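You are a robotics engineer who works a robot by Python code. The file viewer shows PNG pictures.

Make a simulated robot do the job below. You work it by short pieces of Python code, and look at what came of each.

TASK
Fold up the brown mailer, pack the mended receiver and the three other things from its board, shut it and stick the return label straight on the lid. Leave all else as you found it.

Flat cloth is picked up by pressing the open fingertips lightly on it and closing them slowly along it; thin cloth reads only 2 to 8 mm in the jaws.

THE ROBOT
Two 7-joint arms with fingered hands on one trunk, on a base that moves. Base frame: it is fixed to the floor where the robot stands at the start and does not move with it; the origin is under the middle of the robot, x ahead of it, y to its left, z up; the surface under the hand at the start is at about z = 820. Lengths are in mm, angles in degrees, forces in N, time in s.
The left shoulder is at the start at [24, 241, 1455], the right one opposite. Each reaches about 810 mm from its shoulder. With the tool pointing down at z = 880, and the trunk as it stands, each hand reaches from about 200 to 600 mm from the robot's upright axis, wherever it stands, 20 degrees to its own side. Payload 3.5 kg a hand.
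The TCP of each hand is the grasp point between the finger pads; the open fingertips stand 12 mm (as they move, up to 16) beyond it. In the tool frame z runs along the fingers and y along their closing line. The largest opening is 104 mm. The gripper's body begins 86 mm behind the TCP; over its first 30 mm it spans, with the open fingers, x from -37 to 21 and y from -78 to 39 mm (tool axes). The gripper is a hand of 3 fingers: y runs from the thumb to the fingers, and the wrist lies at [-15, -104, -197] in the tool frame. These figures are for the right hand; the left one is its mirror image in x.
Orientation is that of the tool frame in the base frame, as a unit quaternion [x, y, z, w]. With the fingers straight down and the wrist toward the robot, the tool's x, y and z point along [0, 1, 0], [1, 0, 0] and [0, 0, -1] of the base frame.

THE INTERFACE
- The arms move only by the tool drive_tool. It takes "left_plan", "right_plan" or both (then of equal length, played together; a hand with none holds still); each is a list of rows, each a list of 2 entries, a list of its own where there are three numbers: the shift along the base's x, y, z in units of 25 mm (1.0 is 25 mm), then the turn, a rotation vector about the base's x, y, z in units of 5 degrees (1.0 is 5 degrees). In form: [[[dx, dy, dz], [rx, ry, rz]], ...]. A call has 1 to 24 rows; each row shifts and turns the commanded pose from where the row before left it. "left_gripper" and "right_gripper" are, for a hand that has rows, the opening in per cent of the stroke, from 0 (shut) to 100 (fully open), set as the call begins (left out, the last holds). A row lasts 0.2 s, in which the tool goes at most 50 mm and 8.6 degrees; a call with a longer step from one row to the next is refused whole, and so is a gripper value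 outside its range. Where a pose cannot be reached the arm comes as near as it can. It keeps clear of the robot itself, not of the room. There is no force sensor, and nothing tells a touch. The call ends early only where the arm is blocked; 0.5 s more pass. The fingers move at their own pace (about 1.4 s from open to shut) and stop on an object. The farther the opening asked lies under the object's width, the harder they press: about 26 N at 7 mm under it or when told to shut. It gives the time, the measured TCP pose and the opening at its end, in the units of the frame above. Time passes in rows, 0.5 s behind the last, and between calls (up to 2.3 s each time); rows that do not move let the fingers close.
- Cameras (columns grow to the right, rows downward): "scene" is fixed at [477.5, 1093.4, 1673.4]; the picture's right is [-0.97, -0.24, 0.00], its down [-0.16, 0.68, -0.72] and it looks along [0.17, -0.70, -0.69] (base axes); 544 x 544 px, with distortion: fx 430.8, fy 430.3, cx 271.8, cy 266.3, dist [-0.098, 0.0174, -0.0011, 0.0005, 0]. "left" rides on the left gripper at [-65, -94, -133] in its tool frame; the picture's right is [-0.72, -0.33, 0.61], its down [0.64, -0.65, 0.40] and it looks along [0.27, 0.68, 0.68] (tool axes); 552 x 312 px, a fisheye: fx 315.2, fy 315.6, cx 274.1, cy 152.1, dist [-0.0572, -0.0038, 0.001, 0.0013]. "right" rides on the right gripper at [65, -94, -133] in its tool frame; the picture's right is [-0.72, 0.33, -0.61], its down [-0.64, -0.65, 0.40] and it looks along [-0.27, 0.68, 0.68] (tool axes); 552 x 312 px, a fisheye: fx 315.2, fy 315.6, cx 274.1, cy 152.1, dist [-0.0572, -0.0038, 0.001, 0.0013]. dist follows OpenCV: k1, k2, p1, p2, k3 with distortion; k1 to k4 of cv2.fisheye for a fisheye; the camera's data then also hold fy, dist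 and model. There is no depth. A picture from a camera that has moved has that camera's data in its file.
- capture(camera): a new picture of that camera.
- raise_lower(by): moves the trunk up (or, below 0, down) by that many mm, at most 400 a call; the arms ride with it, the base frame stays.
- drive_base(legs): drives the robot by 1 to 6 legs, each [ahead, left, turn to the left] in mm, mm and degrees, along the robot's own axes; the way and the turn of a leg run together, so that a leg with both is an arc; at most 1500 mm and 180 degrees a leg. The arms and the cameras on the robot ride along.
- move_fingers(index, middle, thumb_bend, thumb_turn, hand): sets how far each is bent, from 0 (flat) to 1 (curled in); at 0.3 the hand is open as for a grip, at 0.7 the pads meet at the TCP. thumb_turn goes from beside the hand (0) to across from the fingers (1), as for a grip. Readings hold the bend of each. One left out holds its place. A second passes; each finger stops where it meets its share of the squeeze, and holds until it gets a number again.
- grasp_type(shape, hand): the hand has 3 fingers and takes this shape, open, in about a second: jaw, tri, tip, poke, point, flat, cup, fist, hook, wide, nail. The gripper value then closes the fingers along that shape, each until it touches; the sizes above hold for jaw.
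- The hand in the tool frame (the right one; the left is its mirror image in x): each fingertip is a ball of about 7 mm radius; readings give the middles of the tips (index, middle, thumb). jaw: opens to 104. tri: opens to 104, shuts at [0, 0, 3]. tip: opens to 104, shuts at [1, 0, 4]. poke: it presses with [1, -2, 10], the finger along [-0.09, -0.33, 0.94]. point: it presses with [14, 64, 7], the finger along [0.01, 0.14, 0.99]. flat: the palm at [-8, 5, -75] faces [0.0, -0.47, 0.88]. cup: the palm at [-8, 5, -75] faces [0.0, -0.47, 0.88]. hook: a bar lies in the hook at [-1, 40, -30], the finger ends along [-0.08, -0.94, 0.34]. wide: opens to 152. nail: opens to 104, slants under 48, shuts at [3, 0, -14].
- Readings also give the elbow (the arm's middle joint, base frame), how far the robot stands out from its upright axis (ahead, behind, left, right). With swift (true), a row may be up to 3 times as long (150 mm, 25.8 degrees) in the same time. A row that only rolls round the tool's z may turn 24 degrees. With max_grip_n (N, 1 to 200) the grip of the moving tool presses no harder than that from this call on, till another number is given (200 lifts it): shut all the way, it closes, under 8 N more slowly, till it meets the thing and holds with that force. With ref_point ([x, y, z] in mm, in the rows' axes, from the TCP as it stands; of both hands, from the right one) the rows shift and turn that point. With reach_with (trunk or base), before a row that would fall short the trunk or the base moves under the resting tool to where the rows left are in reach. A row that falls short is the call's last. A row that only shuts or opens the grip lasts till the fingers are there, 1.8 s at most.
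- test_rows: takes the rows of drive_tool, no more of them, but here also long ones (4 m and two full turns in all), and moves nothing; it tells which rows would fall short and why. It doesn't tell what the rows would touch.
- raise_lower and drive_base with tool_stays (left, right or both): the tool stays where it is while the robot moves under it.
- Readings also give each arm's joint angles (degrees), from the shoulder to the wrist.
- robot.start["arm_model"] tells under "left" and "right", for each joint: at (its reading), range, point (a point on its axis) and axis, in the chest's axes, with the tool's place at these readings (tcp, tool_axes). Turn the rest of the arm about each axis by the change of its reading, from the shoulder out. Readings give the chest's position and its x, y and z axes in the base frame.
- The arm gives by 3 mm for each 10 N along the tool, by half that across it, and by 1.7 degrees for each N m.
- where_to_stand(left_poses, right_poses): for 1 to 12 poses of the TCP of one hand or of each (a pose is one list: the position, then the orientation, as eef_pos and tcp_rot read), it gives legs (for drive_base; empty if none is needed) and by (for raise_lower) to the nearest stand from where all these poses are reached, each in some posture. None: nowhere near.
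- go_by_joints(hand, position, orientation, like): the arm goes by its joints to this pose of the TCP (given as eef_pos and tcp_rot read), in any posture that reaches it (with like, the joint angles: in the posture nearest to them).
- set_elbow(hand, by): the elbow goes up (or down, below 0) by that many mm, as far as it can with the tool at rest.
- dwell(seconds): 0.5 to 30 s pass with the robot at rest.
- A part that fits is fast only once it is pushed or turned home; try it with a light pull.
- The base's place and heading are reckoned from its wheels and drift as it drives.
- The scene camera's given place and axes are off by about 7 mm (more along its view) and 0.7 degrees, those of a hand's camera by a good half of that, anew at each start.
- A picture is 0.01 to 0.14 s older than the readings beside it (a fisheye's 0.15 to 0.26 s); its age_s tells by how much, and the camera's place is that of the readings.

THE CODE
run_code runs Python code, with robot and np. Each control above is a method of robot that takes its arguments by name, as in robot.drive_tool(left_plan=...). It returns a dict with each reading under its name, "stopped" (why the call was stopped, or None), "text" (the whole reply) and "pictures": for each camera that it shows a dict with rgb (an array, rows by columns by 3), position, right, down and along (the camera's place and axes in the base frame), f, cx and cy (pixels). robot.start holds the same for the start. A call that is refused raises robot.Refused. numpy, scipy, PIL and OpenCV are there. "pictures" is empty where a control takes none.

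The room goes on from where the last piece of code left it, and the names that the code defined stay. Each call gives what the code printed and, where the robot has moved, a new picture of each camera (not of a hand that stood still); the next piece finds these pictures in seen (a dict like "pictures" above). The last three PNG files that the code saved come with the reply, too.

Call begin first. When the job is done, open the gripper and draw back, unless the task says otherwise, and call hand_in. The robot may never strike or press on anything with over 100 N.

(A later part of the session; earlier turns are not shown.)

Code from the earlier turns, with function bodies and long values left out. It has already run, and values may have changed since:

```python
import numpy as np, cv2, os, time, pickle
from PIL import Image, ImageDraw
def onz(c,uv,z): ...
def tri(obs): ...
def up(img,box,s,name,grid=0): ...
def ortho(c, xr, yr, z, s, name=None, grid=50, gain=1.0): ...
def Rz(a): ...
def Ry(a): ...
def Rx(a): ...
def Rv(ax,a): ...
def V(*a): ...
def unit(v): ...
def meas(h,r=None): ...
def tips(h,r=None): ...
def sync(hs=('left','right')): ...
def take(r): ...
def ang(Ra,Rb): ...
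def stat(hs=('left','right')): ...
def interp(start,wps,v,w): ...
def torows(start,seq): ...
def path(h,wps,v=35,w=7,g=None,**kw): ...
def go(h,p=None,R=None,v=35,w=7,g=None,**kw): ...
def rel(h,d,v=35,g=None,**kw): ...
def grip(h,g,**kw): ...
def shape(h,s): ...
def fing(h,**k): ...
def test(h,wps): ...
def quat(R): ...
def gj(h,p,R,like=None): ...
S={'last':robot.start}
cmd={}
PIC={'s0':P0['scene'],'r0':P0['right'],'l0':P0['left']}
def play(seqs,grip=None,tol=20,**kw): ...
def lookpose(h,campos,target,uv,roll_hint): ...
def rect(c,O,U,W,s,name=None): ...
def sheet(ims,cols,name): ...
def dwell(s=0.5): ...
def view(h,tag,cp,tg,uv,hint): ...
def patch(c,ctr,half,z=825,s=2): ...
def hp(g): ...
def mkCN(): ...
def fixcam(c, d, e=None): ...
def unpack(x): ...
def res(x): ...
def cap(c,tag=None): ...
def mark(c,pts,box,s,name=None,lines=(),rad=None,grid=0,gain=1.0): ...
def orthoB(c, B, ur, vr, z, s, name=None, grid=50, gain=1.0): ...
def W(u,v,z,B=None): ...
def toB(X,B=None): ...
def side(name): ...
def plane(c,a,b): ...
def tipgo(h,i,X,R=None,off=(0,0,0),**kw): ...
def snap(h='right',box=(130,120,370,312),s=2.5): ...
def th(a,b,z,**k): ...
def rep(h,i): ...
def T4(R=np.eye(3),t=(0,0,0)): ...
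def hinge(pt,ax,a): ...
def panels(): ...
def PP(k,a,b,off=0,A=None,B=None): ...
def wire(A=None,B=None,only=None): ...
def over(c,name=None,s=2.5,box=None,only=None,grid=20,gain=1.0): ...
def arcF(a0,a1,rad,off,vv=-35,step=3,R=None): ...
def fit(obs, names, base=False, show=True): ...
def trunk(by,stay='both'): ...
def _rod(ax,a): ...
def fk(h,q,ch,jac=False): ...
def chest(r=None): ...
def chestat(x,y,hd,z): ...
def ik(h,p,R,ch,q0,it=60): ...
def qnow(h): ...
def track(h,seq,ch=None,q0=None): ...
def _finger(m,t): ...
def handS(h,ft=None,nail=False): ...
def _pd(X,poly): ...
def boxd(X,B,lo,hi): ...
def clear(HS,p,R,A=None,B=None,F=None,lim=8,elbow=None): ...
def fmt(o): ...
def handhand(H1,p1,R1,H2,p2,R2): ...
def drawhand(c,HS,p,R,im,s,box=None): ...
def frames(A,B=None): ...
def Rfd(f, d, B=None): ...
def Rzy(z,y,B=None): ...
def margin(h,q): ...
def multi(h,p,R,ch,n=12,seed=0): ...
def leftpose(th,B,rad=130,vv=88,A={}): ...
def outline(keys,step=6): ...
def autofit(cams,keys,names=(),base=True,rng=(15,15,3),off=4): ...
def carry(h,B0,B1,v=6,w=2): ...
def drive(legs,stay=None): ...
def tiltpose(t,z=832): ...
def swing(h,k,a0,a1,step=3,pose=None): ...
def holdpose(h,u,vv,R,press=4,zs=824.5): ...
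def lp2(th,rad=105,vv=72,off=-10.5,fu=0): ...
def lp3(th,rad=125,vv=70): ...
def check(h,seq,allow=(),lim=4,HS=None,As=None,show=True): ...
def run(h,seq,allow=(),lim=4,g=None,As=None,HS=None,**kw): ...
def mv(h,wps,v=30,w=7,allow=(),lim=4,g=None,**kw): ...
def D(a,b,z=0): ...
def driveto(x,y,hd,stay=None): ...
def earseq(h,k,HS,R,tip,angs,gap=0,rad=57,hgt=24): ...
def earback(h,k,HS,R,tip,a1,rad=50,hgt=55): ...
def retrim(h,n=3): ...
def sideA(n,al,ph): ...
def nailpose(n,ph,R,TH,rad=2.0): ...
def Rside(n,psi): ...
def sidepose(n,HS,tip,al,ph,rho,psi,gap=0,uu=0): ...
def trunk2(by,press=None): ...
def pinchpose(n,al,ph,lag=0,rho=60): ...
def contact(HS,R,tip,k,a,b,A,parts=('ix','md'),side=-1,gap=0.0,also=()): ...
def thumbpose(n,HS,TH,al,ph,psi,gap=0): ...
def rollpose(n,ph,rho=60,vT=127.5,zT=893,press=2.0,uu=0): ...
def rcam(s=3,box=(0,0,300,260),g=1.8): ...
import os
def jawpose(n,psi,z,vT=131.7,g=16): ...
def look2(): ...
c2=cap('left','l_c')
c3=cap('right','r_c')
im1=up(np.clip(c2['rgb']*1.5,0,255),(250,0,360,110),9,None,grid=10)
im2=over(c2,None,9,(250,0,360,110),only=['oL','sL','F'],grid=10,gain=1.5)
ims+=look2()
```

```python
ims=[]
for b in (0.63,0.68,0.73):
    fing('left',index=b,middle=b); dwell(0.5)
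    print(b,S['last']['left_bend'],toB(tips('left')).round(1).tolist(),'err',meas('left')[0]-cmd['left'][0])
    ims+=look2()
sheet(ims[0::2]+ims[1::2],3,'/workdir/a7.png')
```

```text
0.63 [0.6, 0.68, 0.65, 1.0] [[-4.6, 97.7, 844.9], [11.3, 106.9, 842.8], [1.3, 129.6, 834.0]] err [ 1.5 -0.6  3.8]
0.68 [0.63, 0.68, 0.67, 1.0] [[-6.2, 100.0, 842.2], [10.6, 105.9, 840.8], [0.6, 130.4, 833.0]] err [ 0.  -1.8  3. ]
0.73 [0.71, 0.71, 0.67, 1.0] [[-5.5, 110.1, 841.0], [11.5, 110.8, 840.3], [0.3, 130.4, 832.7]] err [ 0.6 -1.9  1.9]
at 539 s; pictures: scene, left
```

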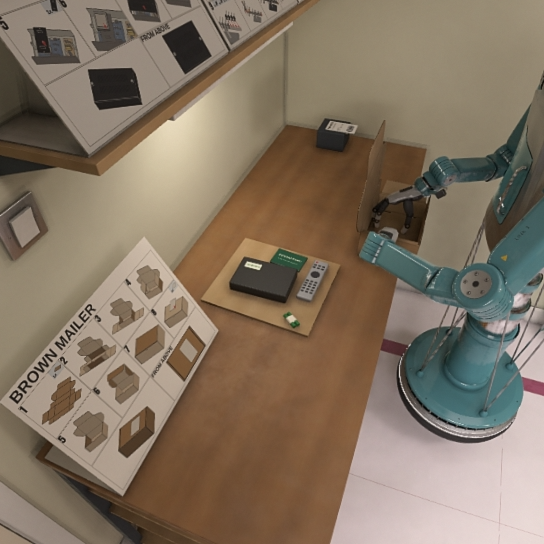

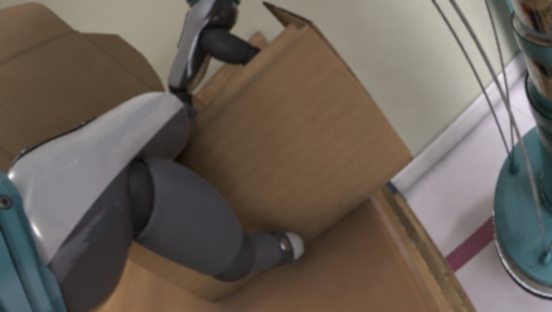

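View /workdir/a7.png

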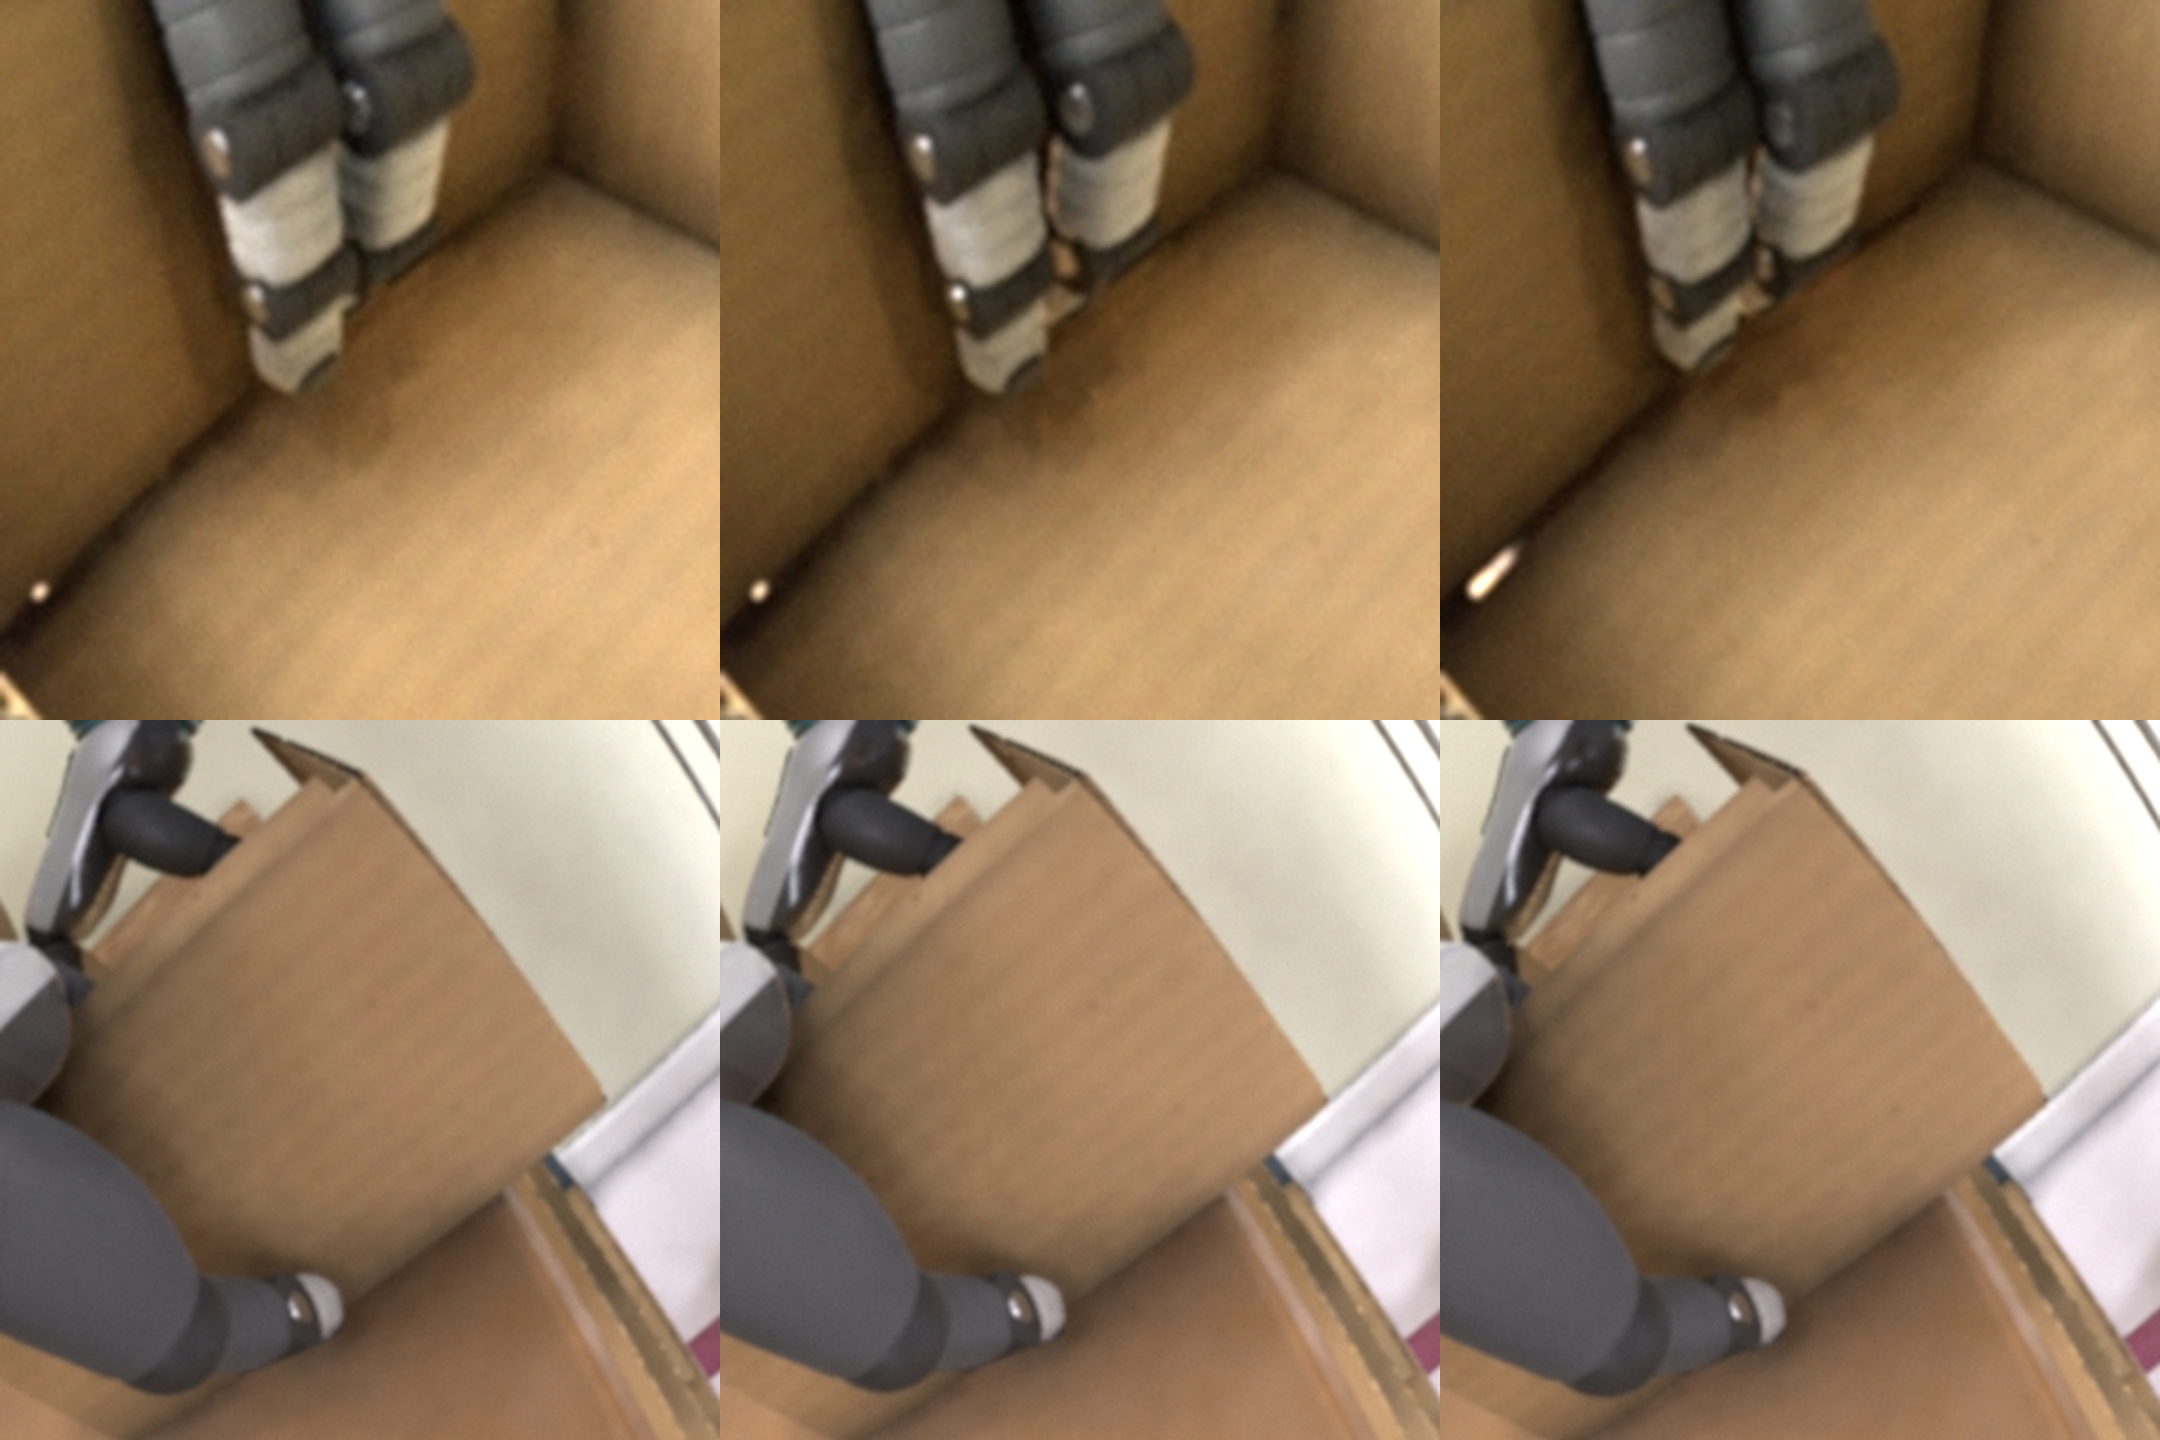

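```python
ims=[]
fing('left',index=0.685,middle=0.685)
go('left',*jawpose('L',20,837),v=3); print('err',meas('left')[0]-cmd['left'][0])
for b in (0.66,0.60,0.5):
    fing('left',index=b,middle=b); dwell(0.5)
    print(b,S['last']['left_bend'],toB(tips('left')).round(1).tolist(),'err',meas('left')[0]-cmd['left'][0])
    ims+=look2()
sheet(ims[0::2]+ims[1::2],3,'/workdir/a8.png')
Image.open('/workdir/a8.png').resize((1620,1080)).save('/workdir/a8.png')
```

```text
err [ 0.5 -1.9  3.7]
0.66 [0.7, 0.66, 0.63, 1.0] [[-5.9, 105.7, 841.6], [11.6, 101.5, 840.9], [0.2, 131.8, 831.6]] err [-0.4 -3.1  4. ]
0.6 [0.62, 0.6, 0.62, 1.0] [[-1.1, 97.4, 843.0], [12.7, 96.8, 842.4], [2.0, 133.1, 829.2]] err [ 1.6 -2.   1.7]
0.5 [0.48, 0.5, 0.62, 1.0] [[1.0, 81.0, 851.2], [12.3, 84.1, 847.6], [0.6, 133.4, 830.5]] err [ 0.2 -1.4  3.1]
at 546 s; pictures: scene, left, a8.png
```

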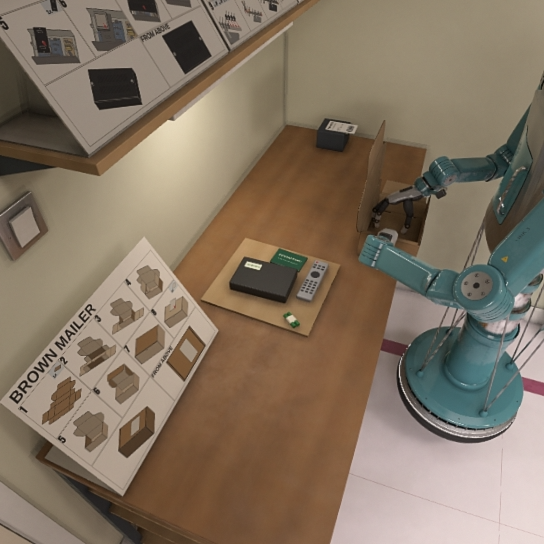

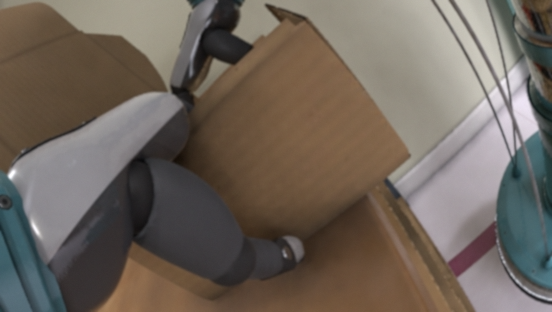

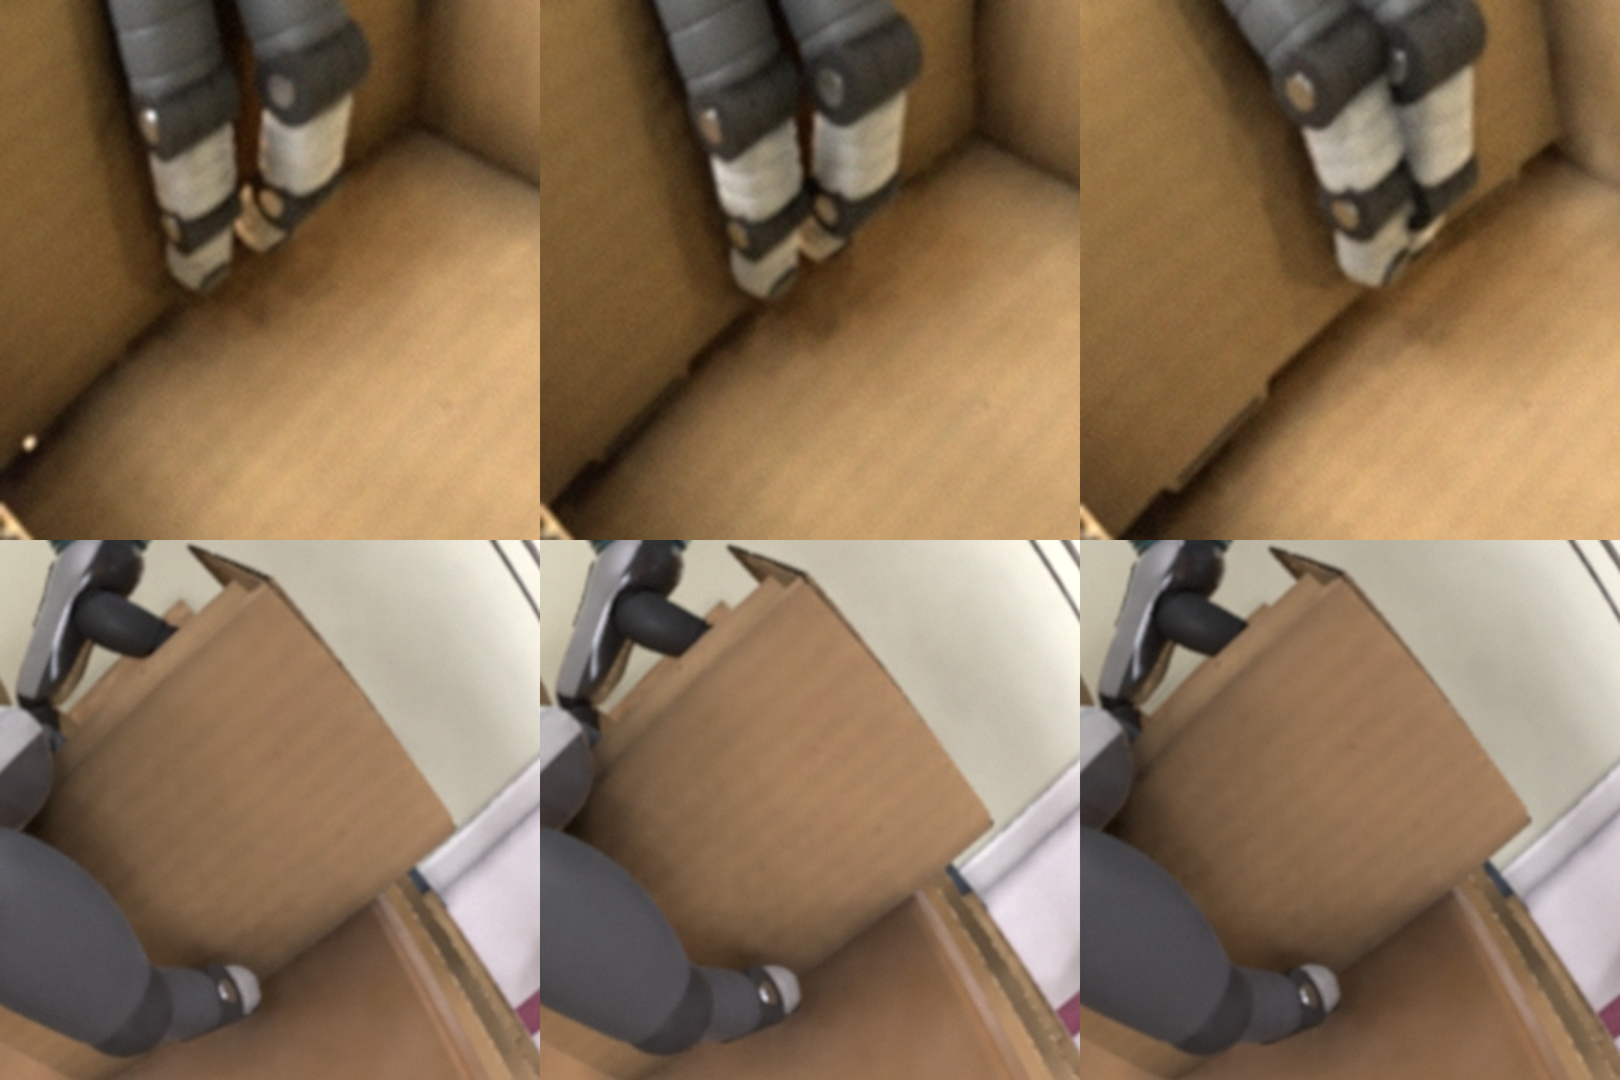

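```python
print(list(PIC.keys())); print(sorted(os.listdir('/workdir/pics'))[:10], len(os.listdir('/workdir/pics')))
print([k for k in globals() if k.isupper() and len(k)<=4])
```

```text
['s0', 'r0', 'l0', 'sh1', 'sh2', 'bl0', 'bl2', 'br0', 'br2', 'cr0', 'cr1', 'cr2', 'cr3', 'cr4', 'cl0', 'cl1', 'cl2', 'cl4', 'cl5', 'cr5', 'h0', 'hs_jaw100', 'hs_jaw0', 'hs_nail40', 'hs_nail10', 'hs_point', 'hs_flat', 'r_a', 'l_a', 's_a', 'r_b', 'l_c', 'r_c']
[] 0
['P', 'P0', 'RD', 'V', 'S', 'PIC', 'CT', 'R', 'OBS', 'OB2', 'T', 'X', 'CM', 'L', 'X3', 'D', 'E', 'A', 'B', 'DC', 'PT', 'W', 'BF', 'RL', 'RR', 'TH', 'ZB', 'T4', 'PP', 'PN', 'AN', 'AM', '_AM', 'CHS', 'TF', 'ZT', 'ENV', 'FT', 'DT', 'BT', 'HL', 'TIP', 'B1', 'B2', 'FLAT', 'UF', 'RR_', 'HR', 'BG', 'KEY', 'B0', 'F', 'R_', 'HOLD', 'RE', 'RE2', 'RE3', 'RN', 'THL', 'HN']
at 546 s; pictures: none, as the robot has not moved
```

```python
sheet([up(PIC['sh1'],None,3,None),up(PIC['sh2'],None,3,None)],1,'/workdir/c1.png')
ims=[]
for k in ('br0','br2','bl0','bl2'): ims.append(up(np.clip(PIC[k]['rgb']*1.3,0,255),None,2,None))
sheet(ims,2,'/workdir/c2.png')
```

```text
at 546 s; pictures: c1.png
```

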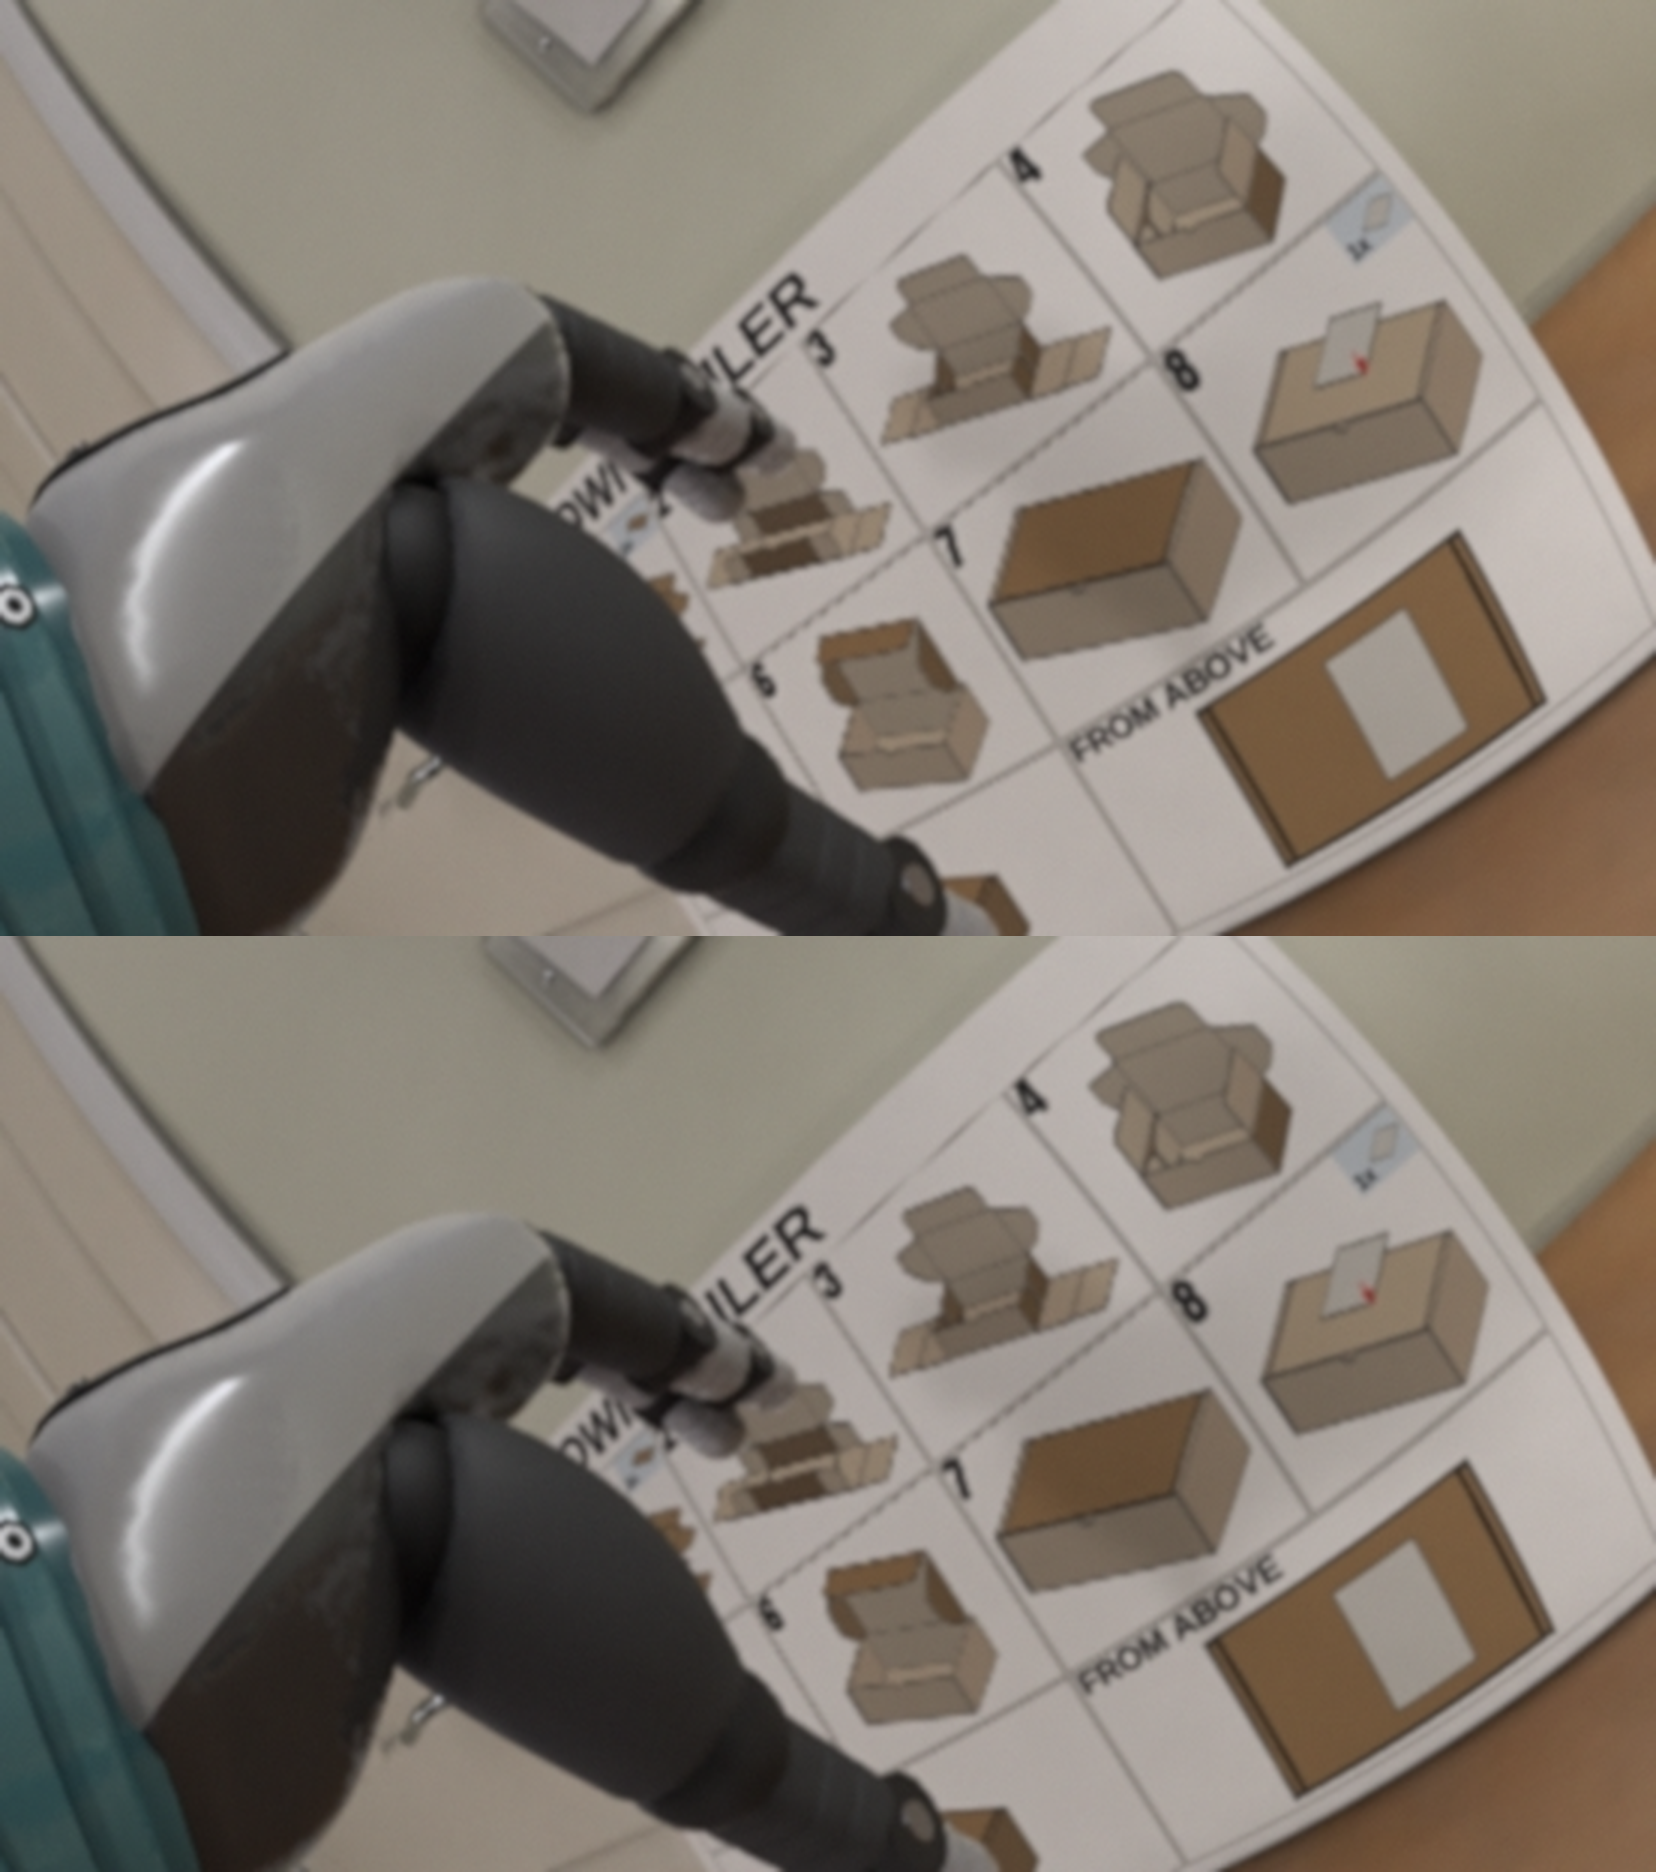

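View /workdir/c1.png

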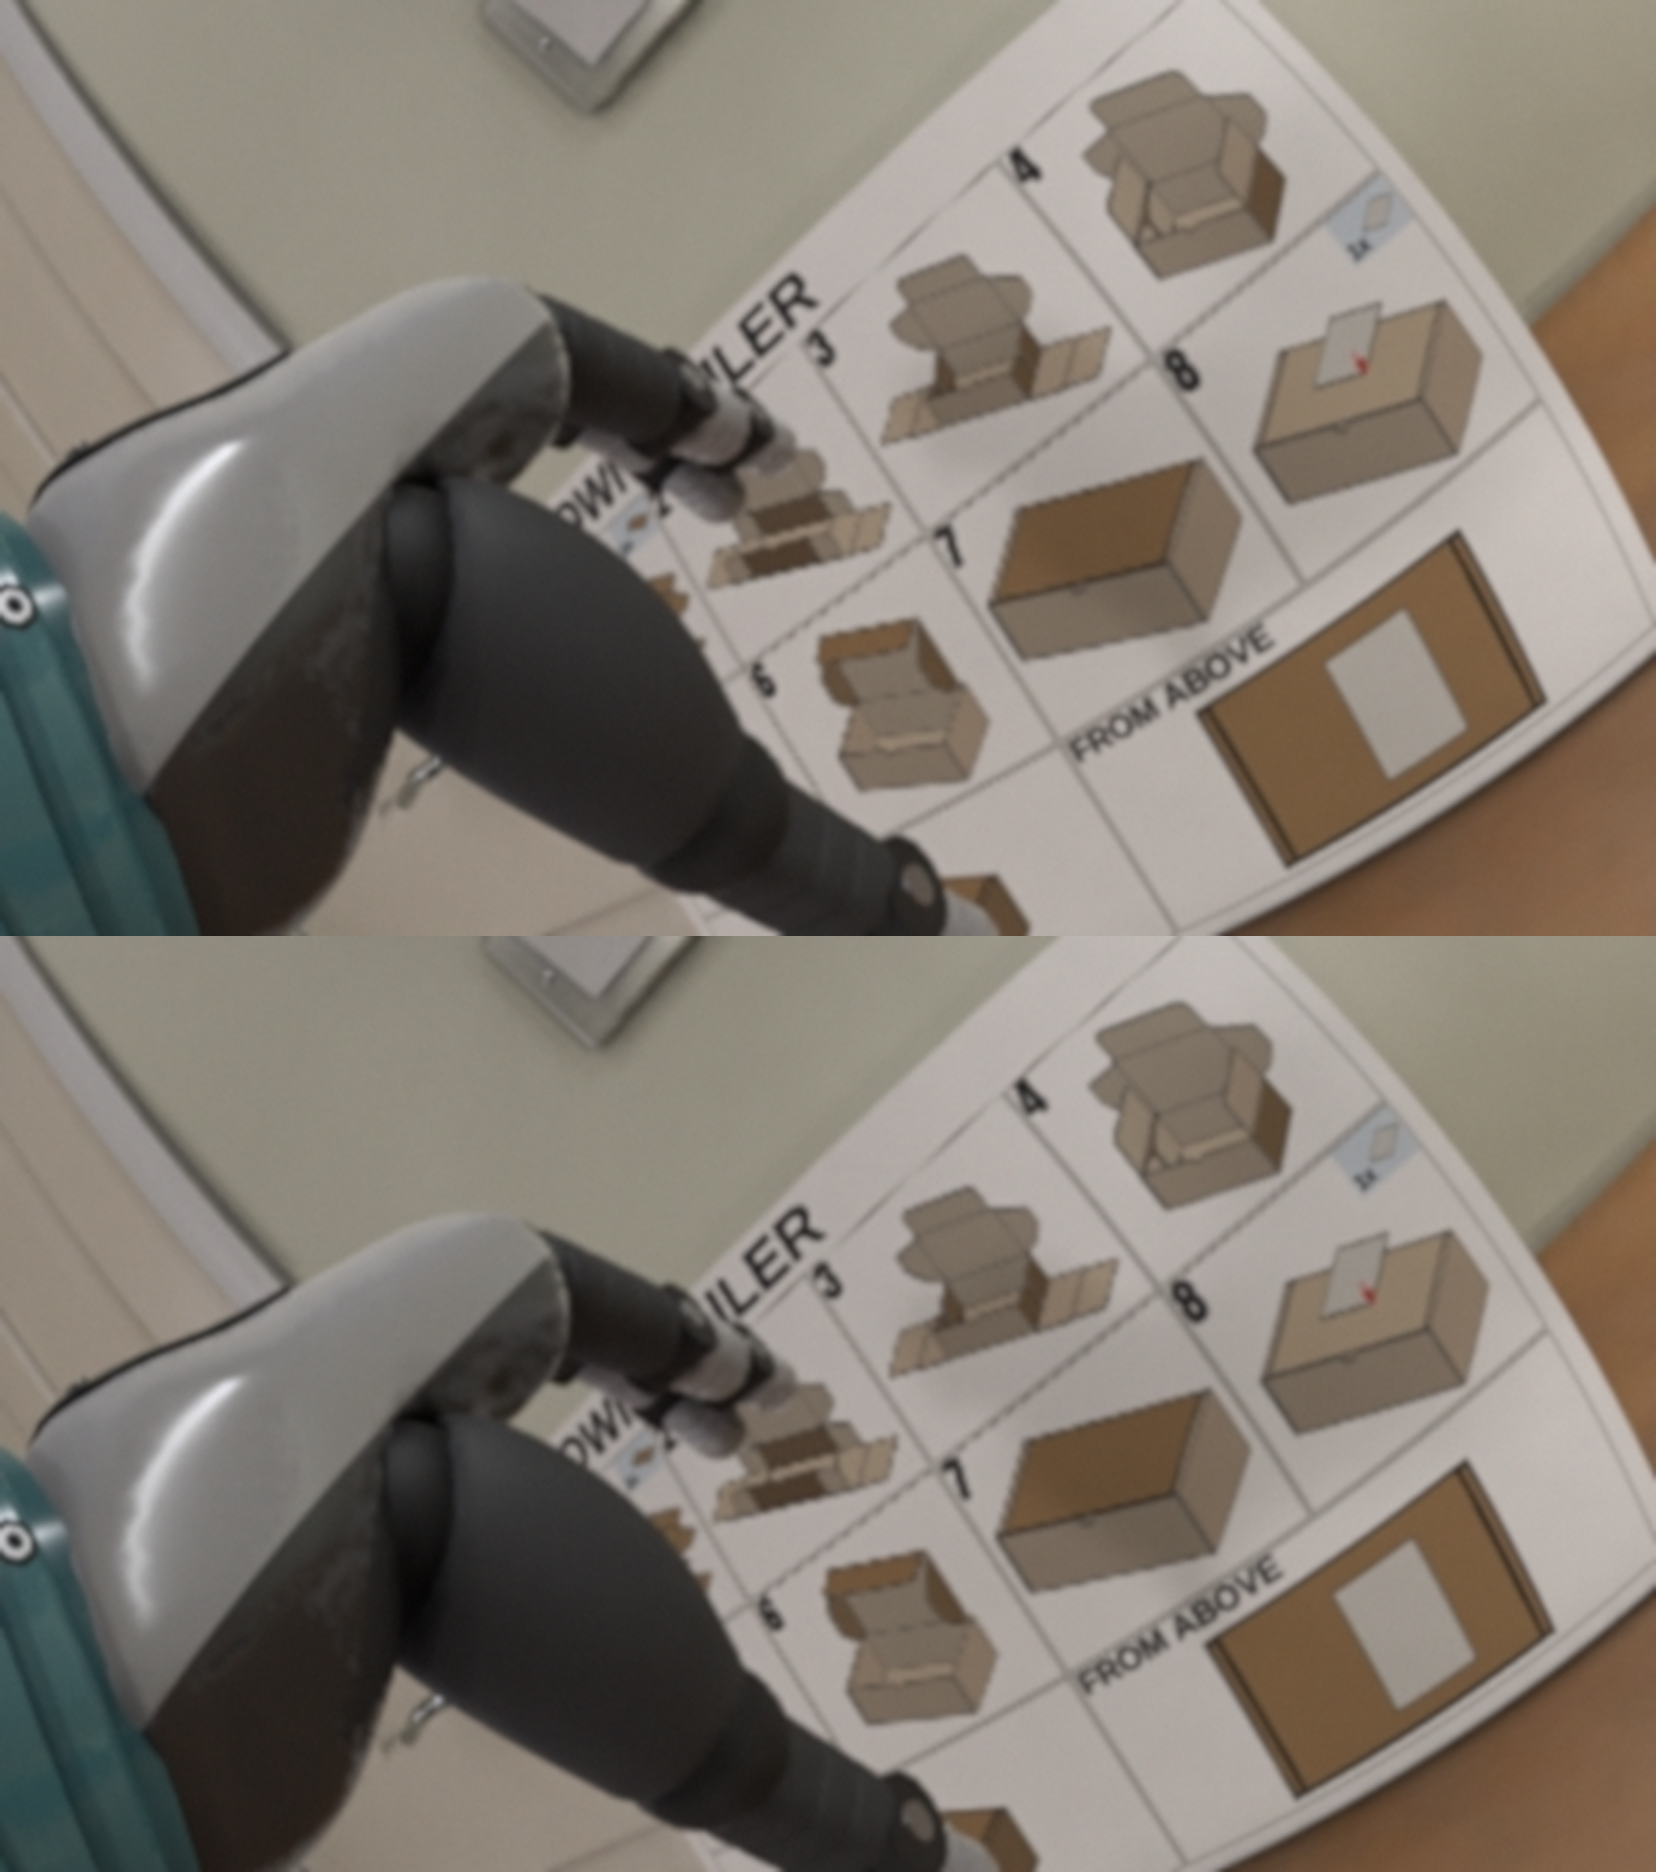

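View /workdir/c2.png

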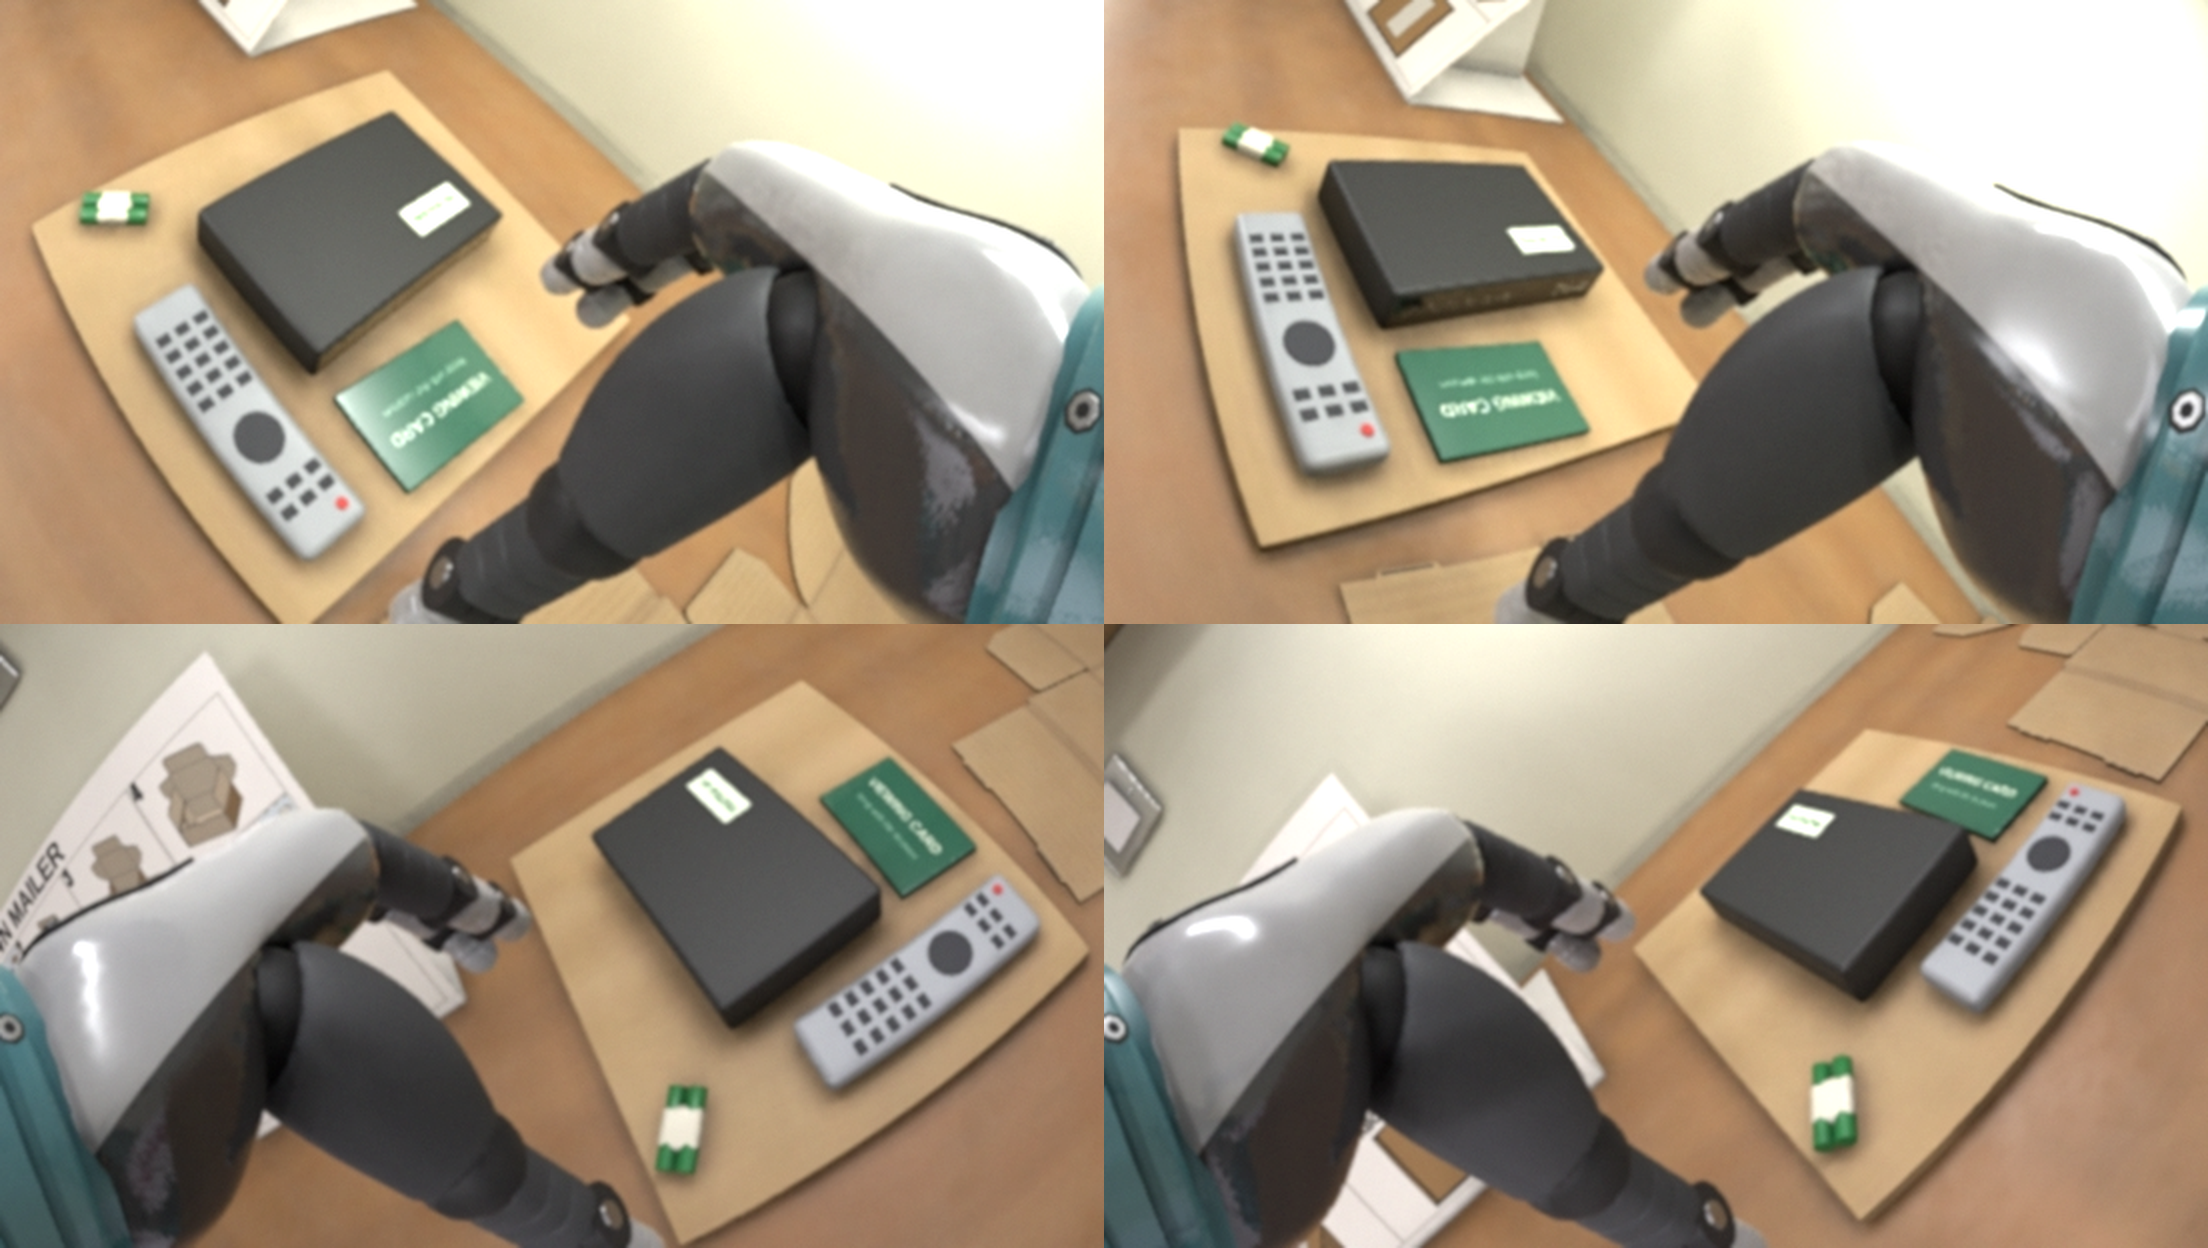

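```python
def look3():
    a=up(np.clip(cap('right')['rgb']*2.4,0,255),(0,30,180,210),3,None); b=up(np.clip(cap('left')['rgb']*1.4,0,255),(220,0,340,120),4.5,None); return [a,b]
fing('left',index=0.58,middle=0.58)
path('left',[jawpose('L',20,847),jawpose('L',28,853,vT=132.5)],v=4,w=3); print('err',meas('left')[0]-cmd['left'][0],toB(tips('left')).round(1).tolist())
ims=look3()
for z in (849,846,843,840,837):
    go('left',*jawpose('L',28,z,vT=132.5),v=3); e=meas('left')[0]-cmd['left'][0]; print(z,'err',e,toB(tips('left')).round(1).tolist())
    if z==843: dwell(0.5); ims+=look3()
    if e[2]>7: break
dwell(0.5); ims+=look3(); sheet(ims[0::2]+ims[1::2],len(ims)//2,'/workdir/d1.png')
```

```text
err [ 0.9 -3.1 -0.9] [[-7.4, 91.4, 858.3], [14.0, 90.2, 862.5], [0.1, 134.6, 838.9]]
849 err [ 0.4 -3.5  3.3] [[-7.9, 91.0, 858.5], [11.0, 95.6, 858.6], [-0.2, 134.1, 839.0]]
846 err [ 0.2 -3.8  5.5] [[-9.0, 91.2, 857.6], [11.4, 92.4, 859.1], [-0.4, 133.8, 838.2]]
843 err [ 0.3 -5.1  7.3] [[-8.7, 90.0, 856.4], [11.3, 93.0, 856.7], [-0.2, 132.5, 837.0]]
at 552 s; pictures: scene, left, d1.png
```

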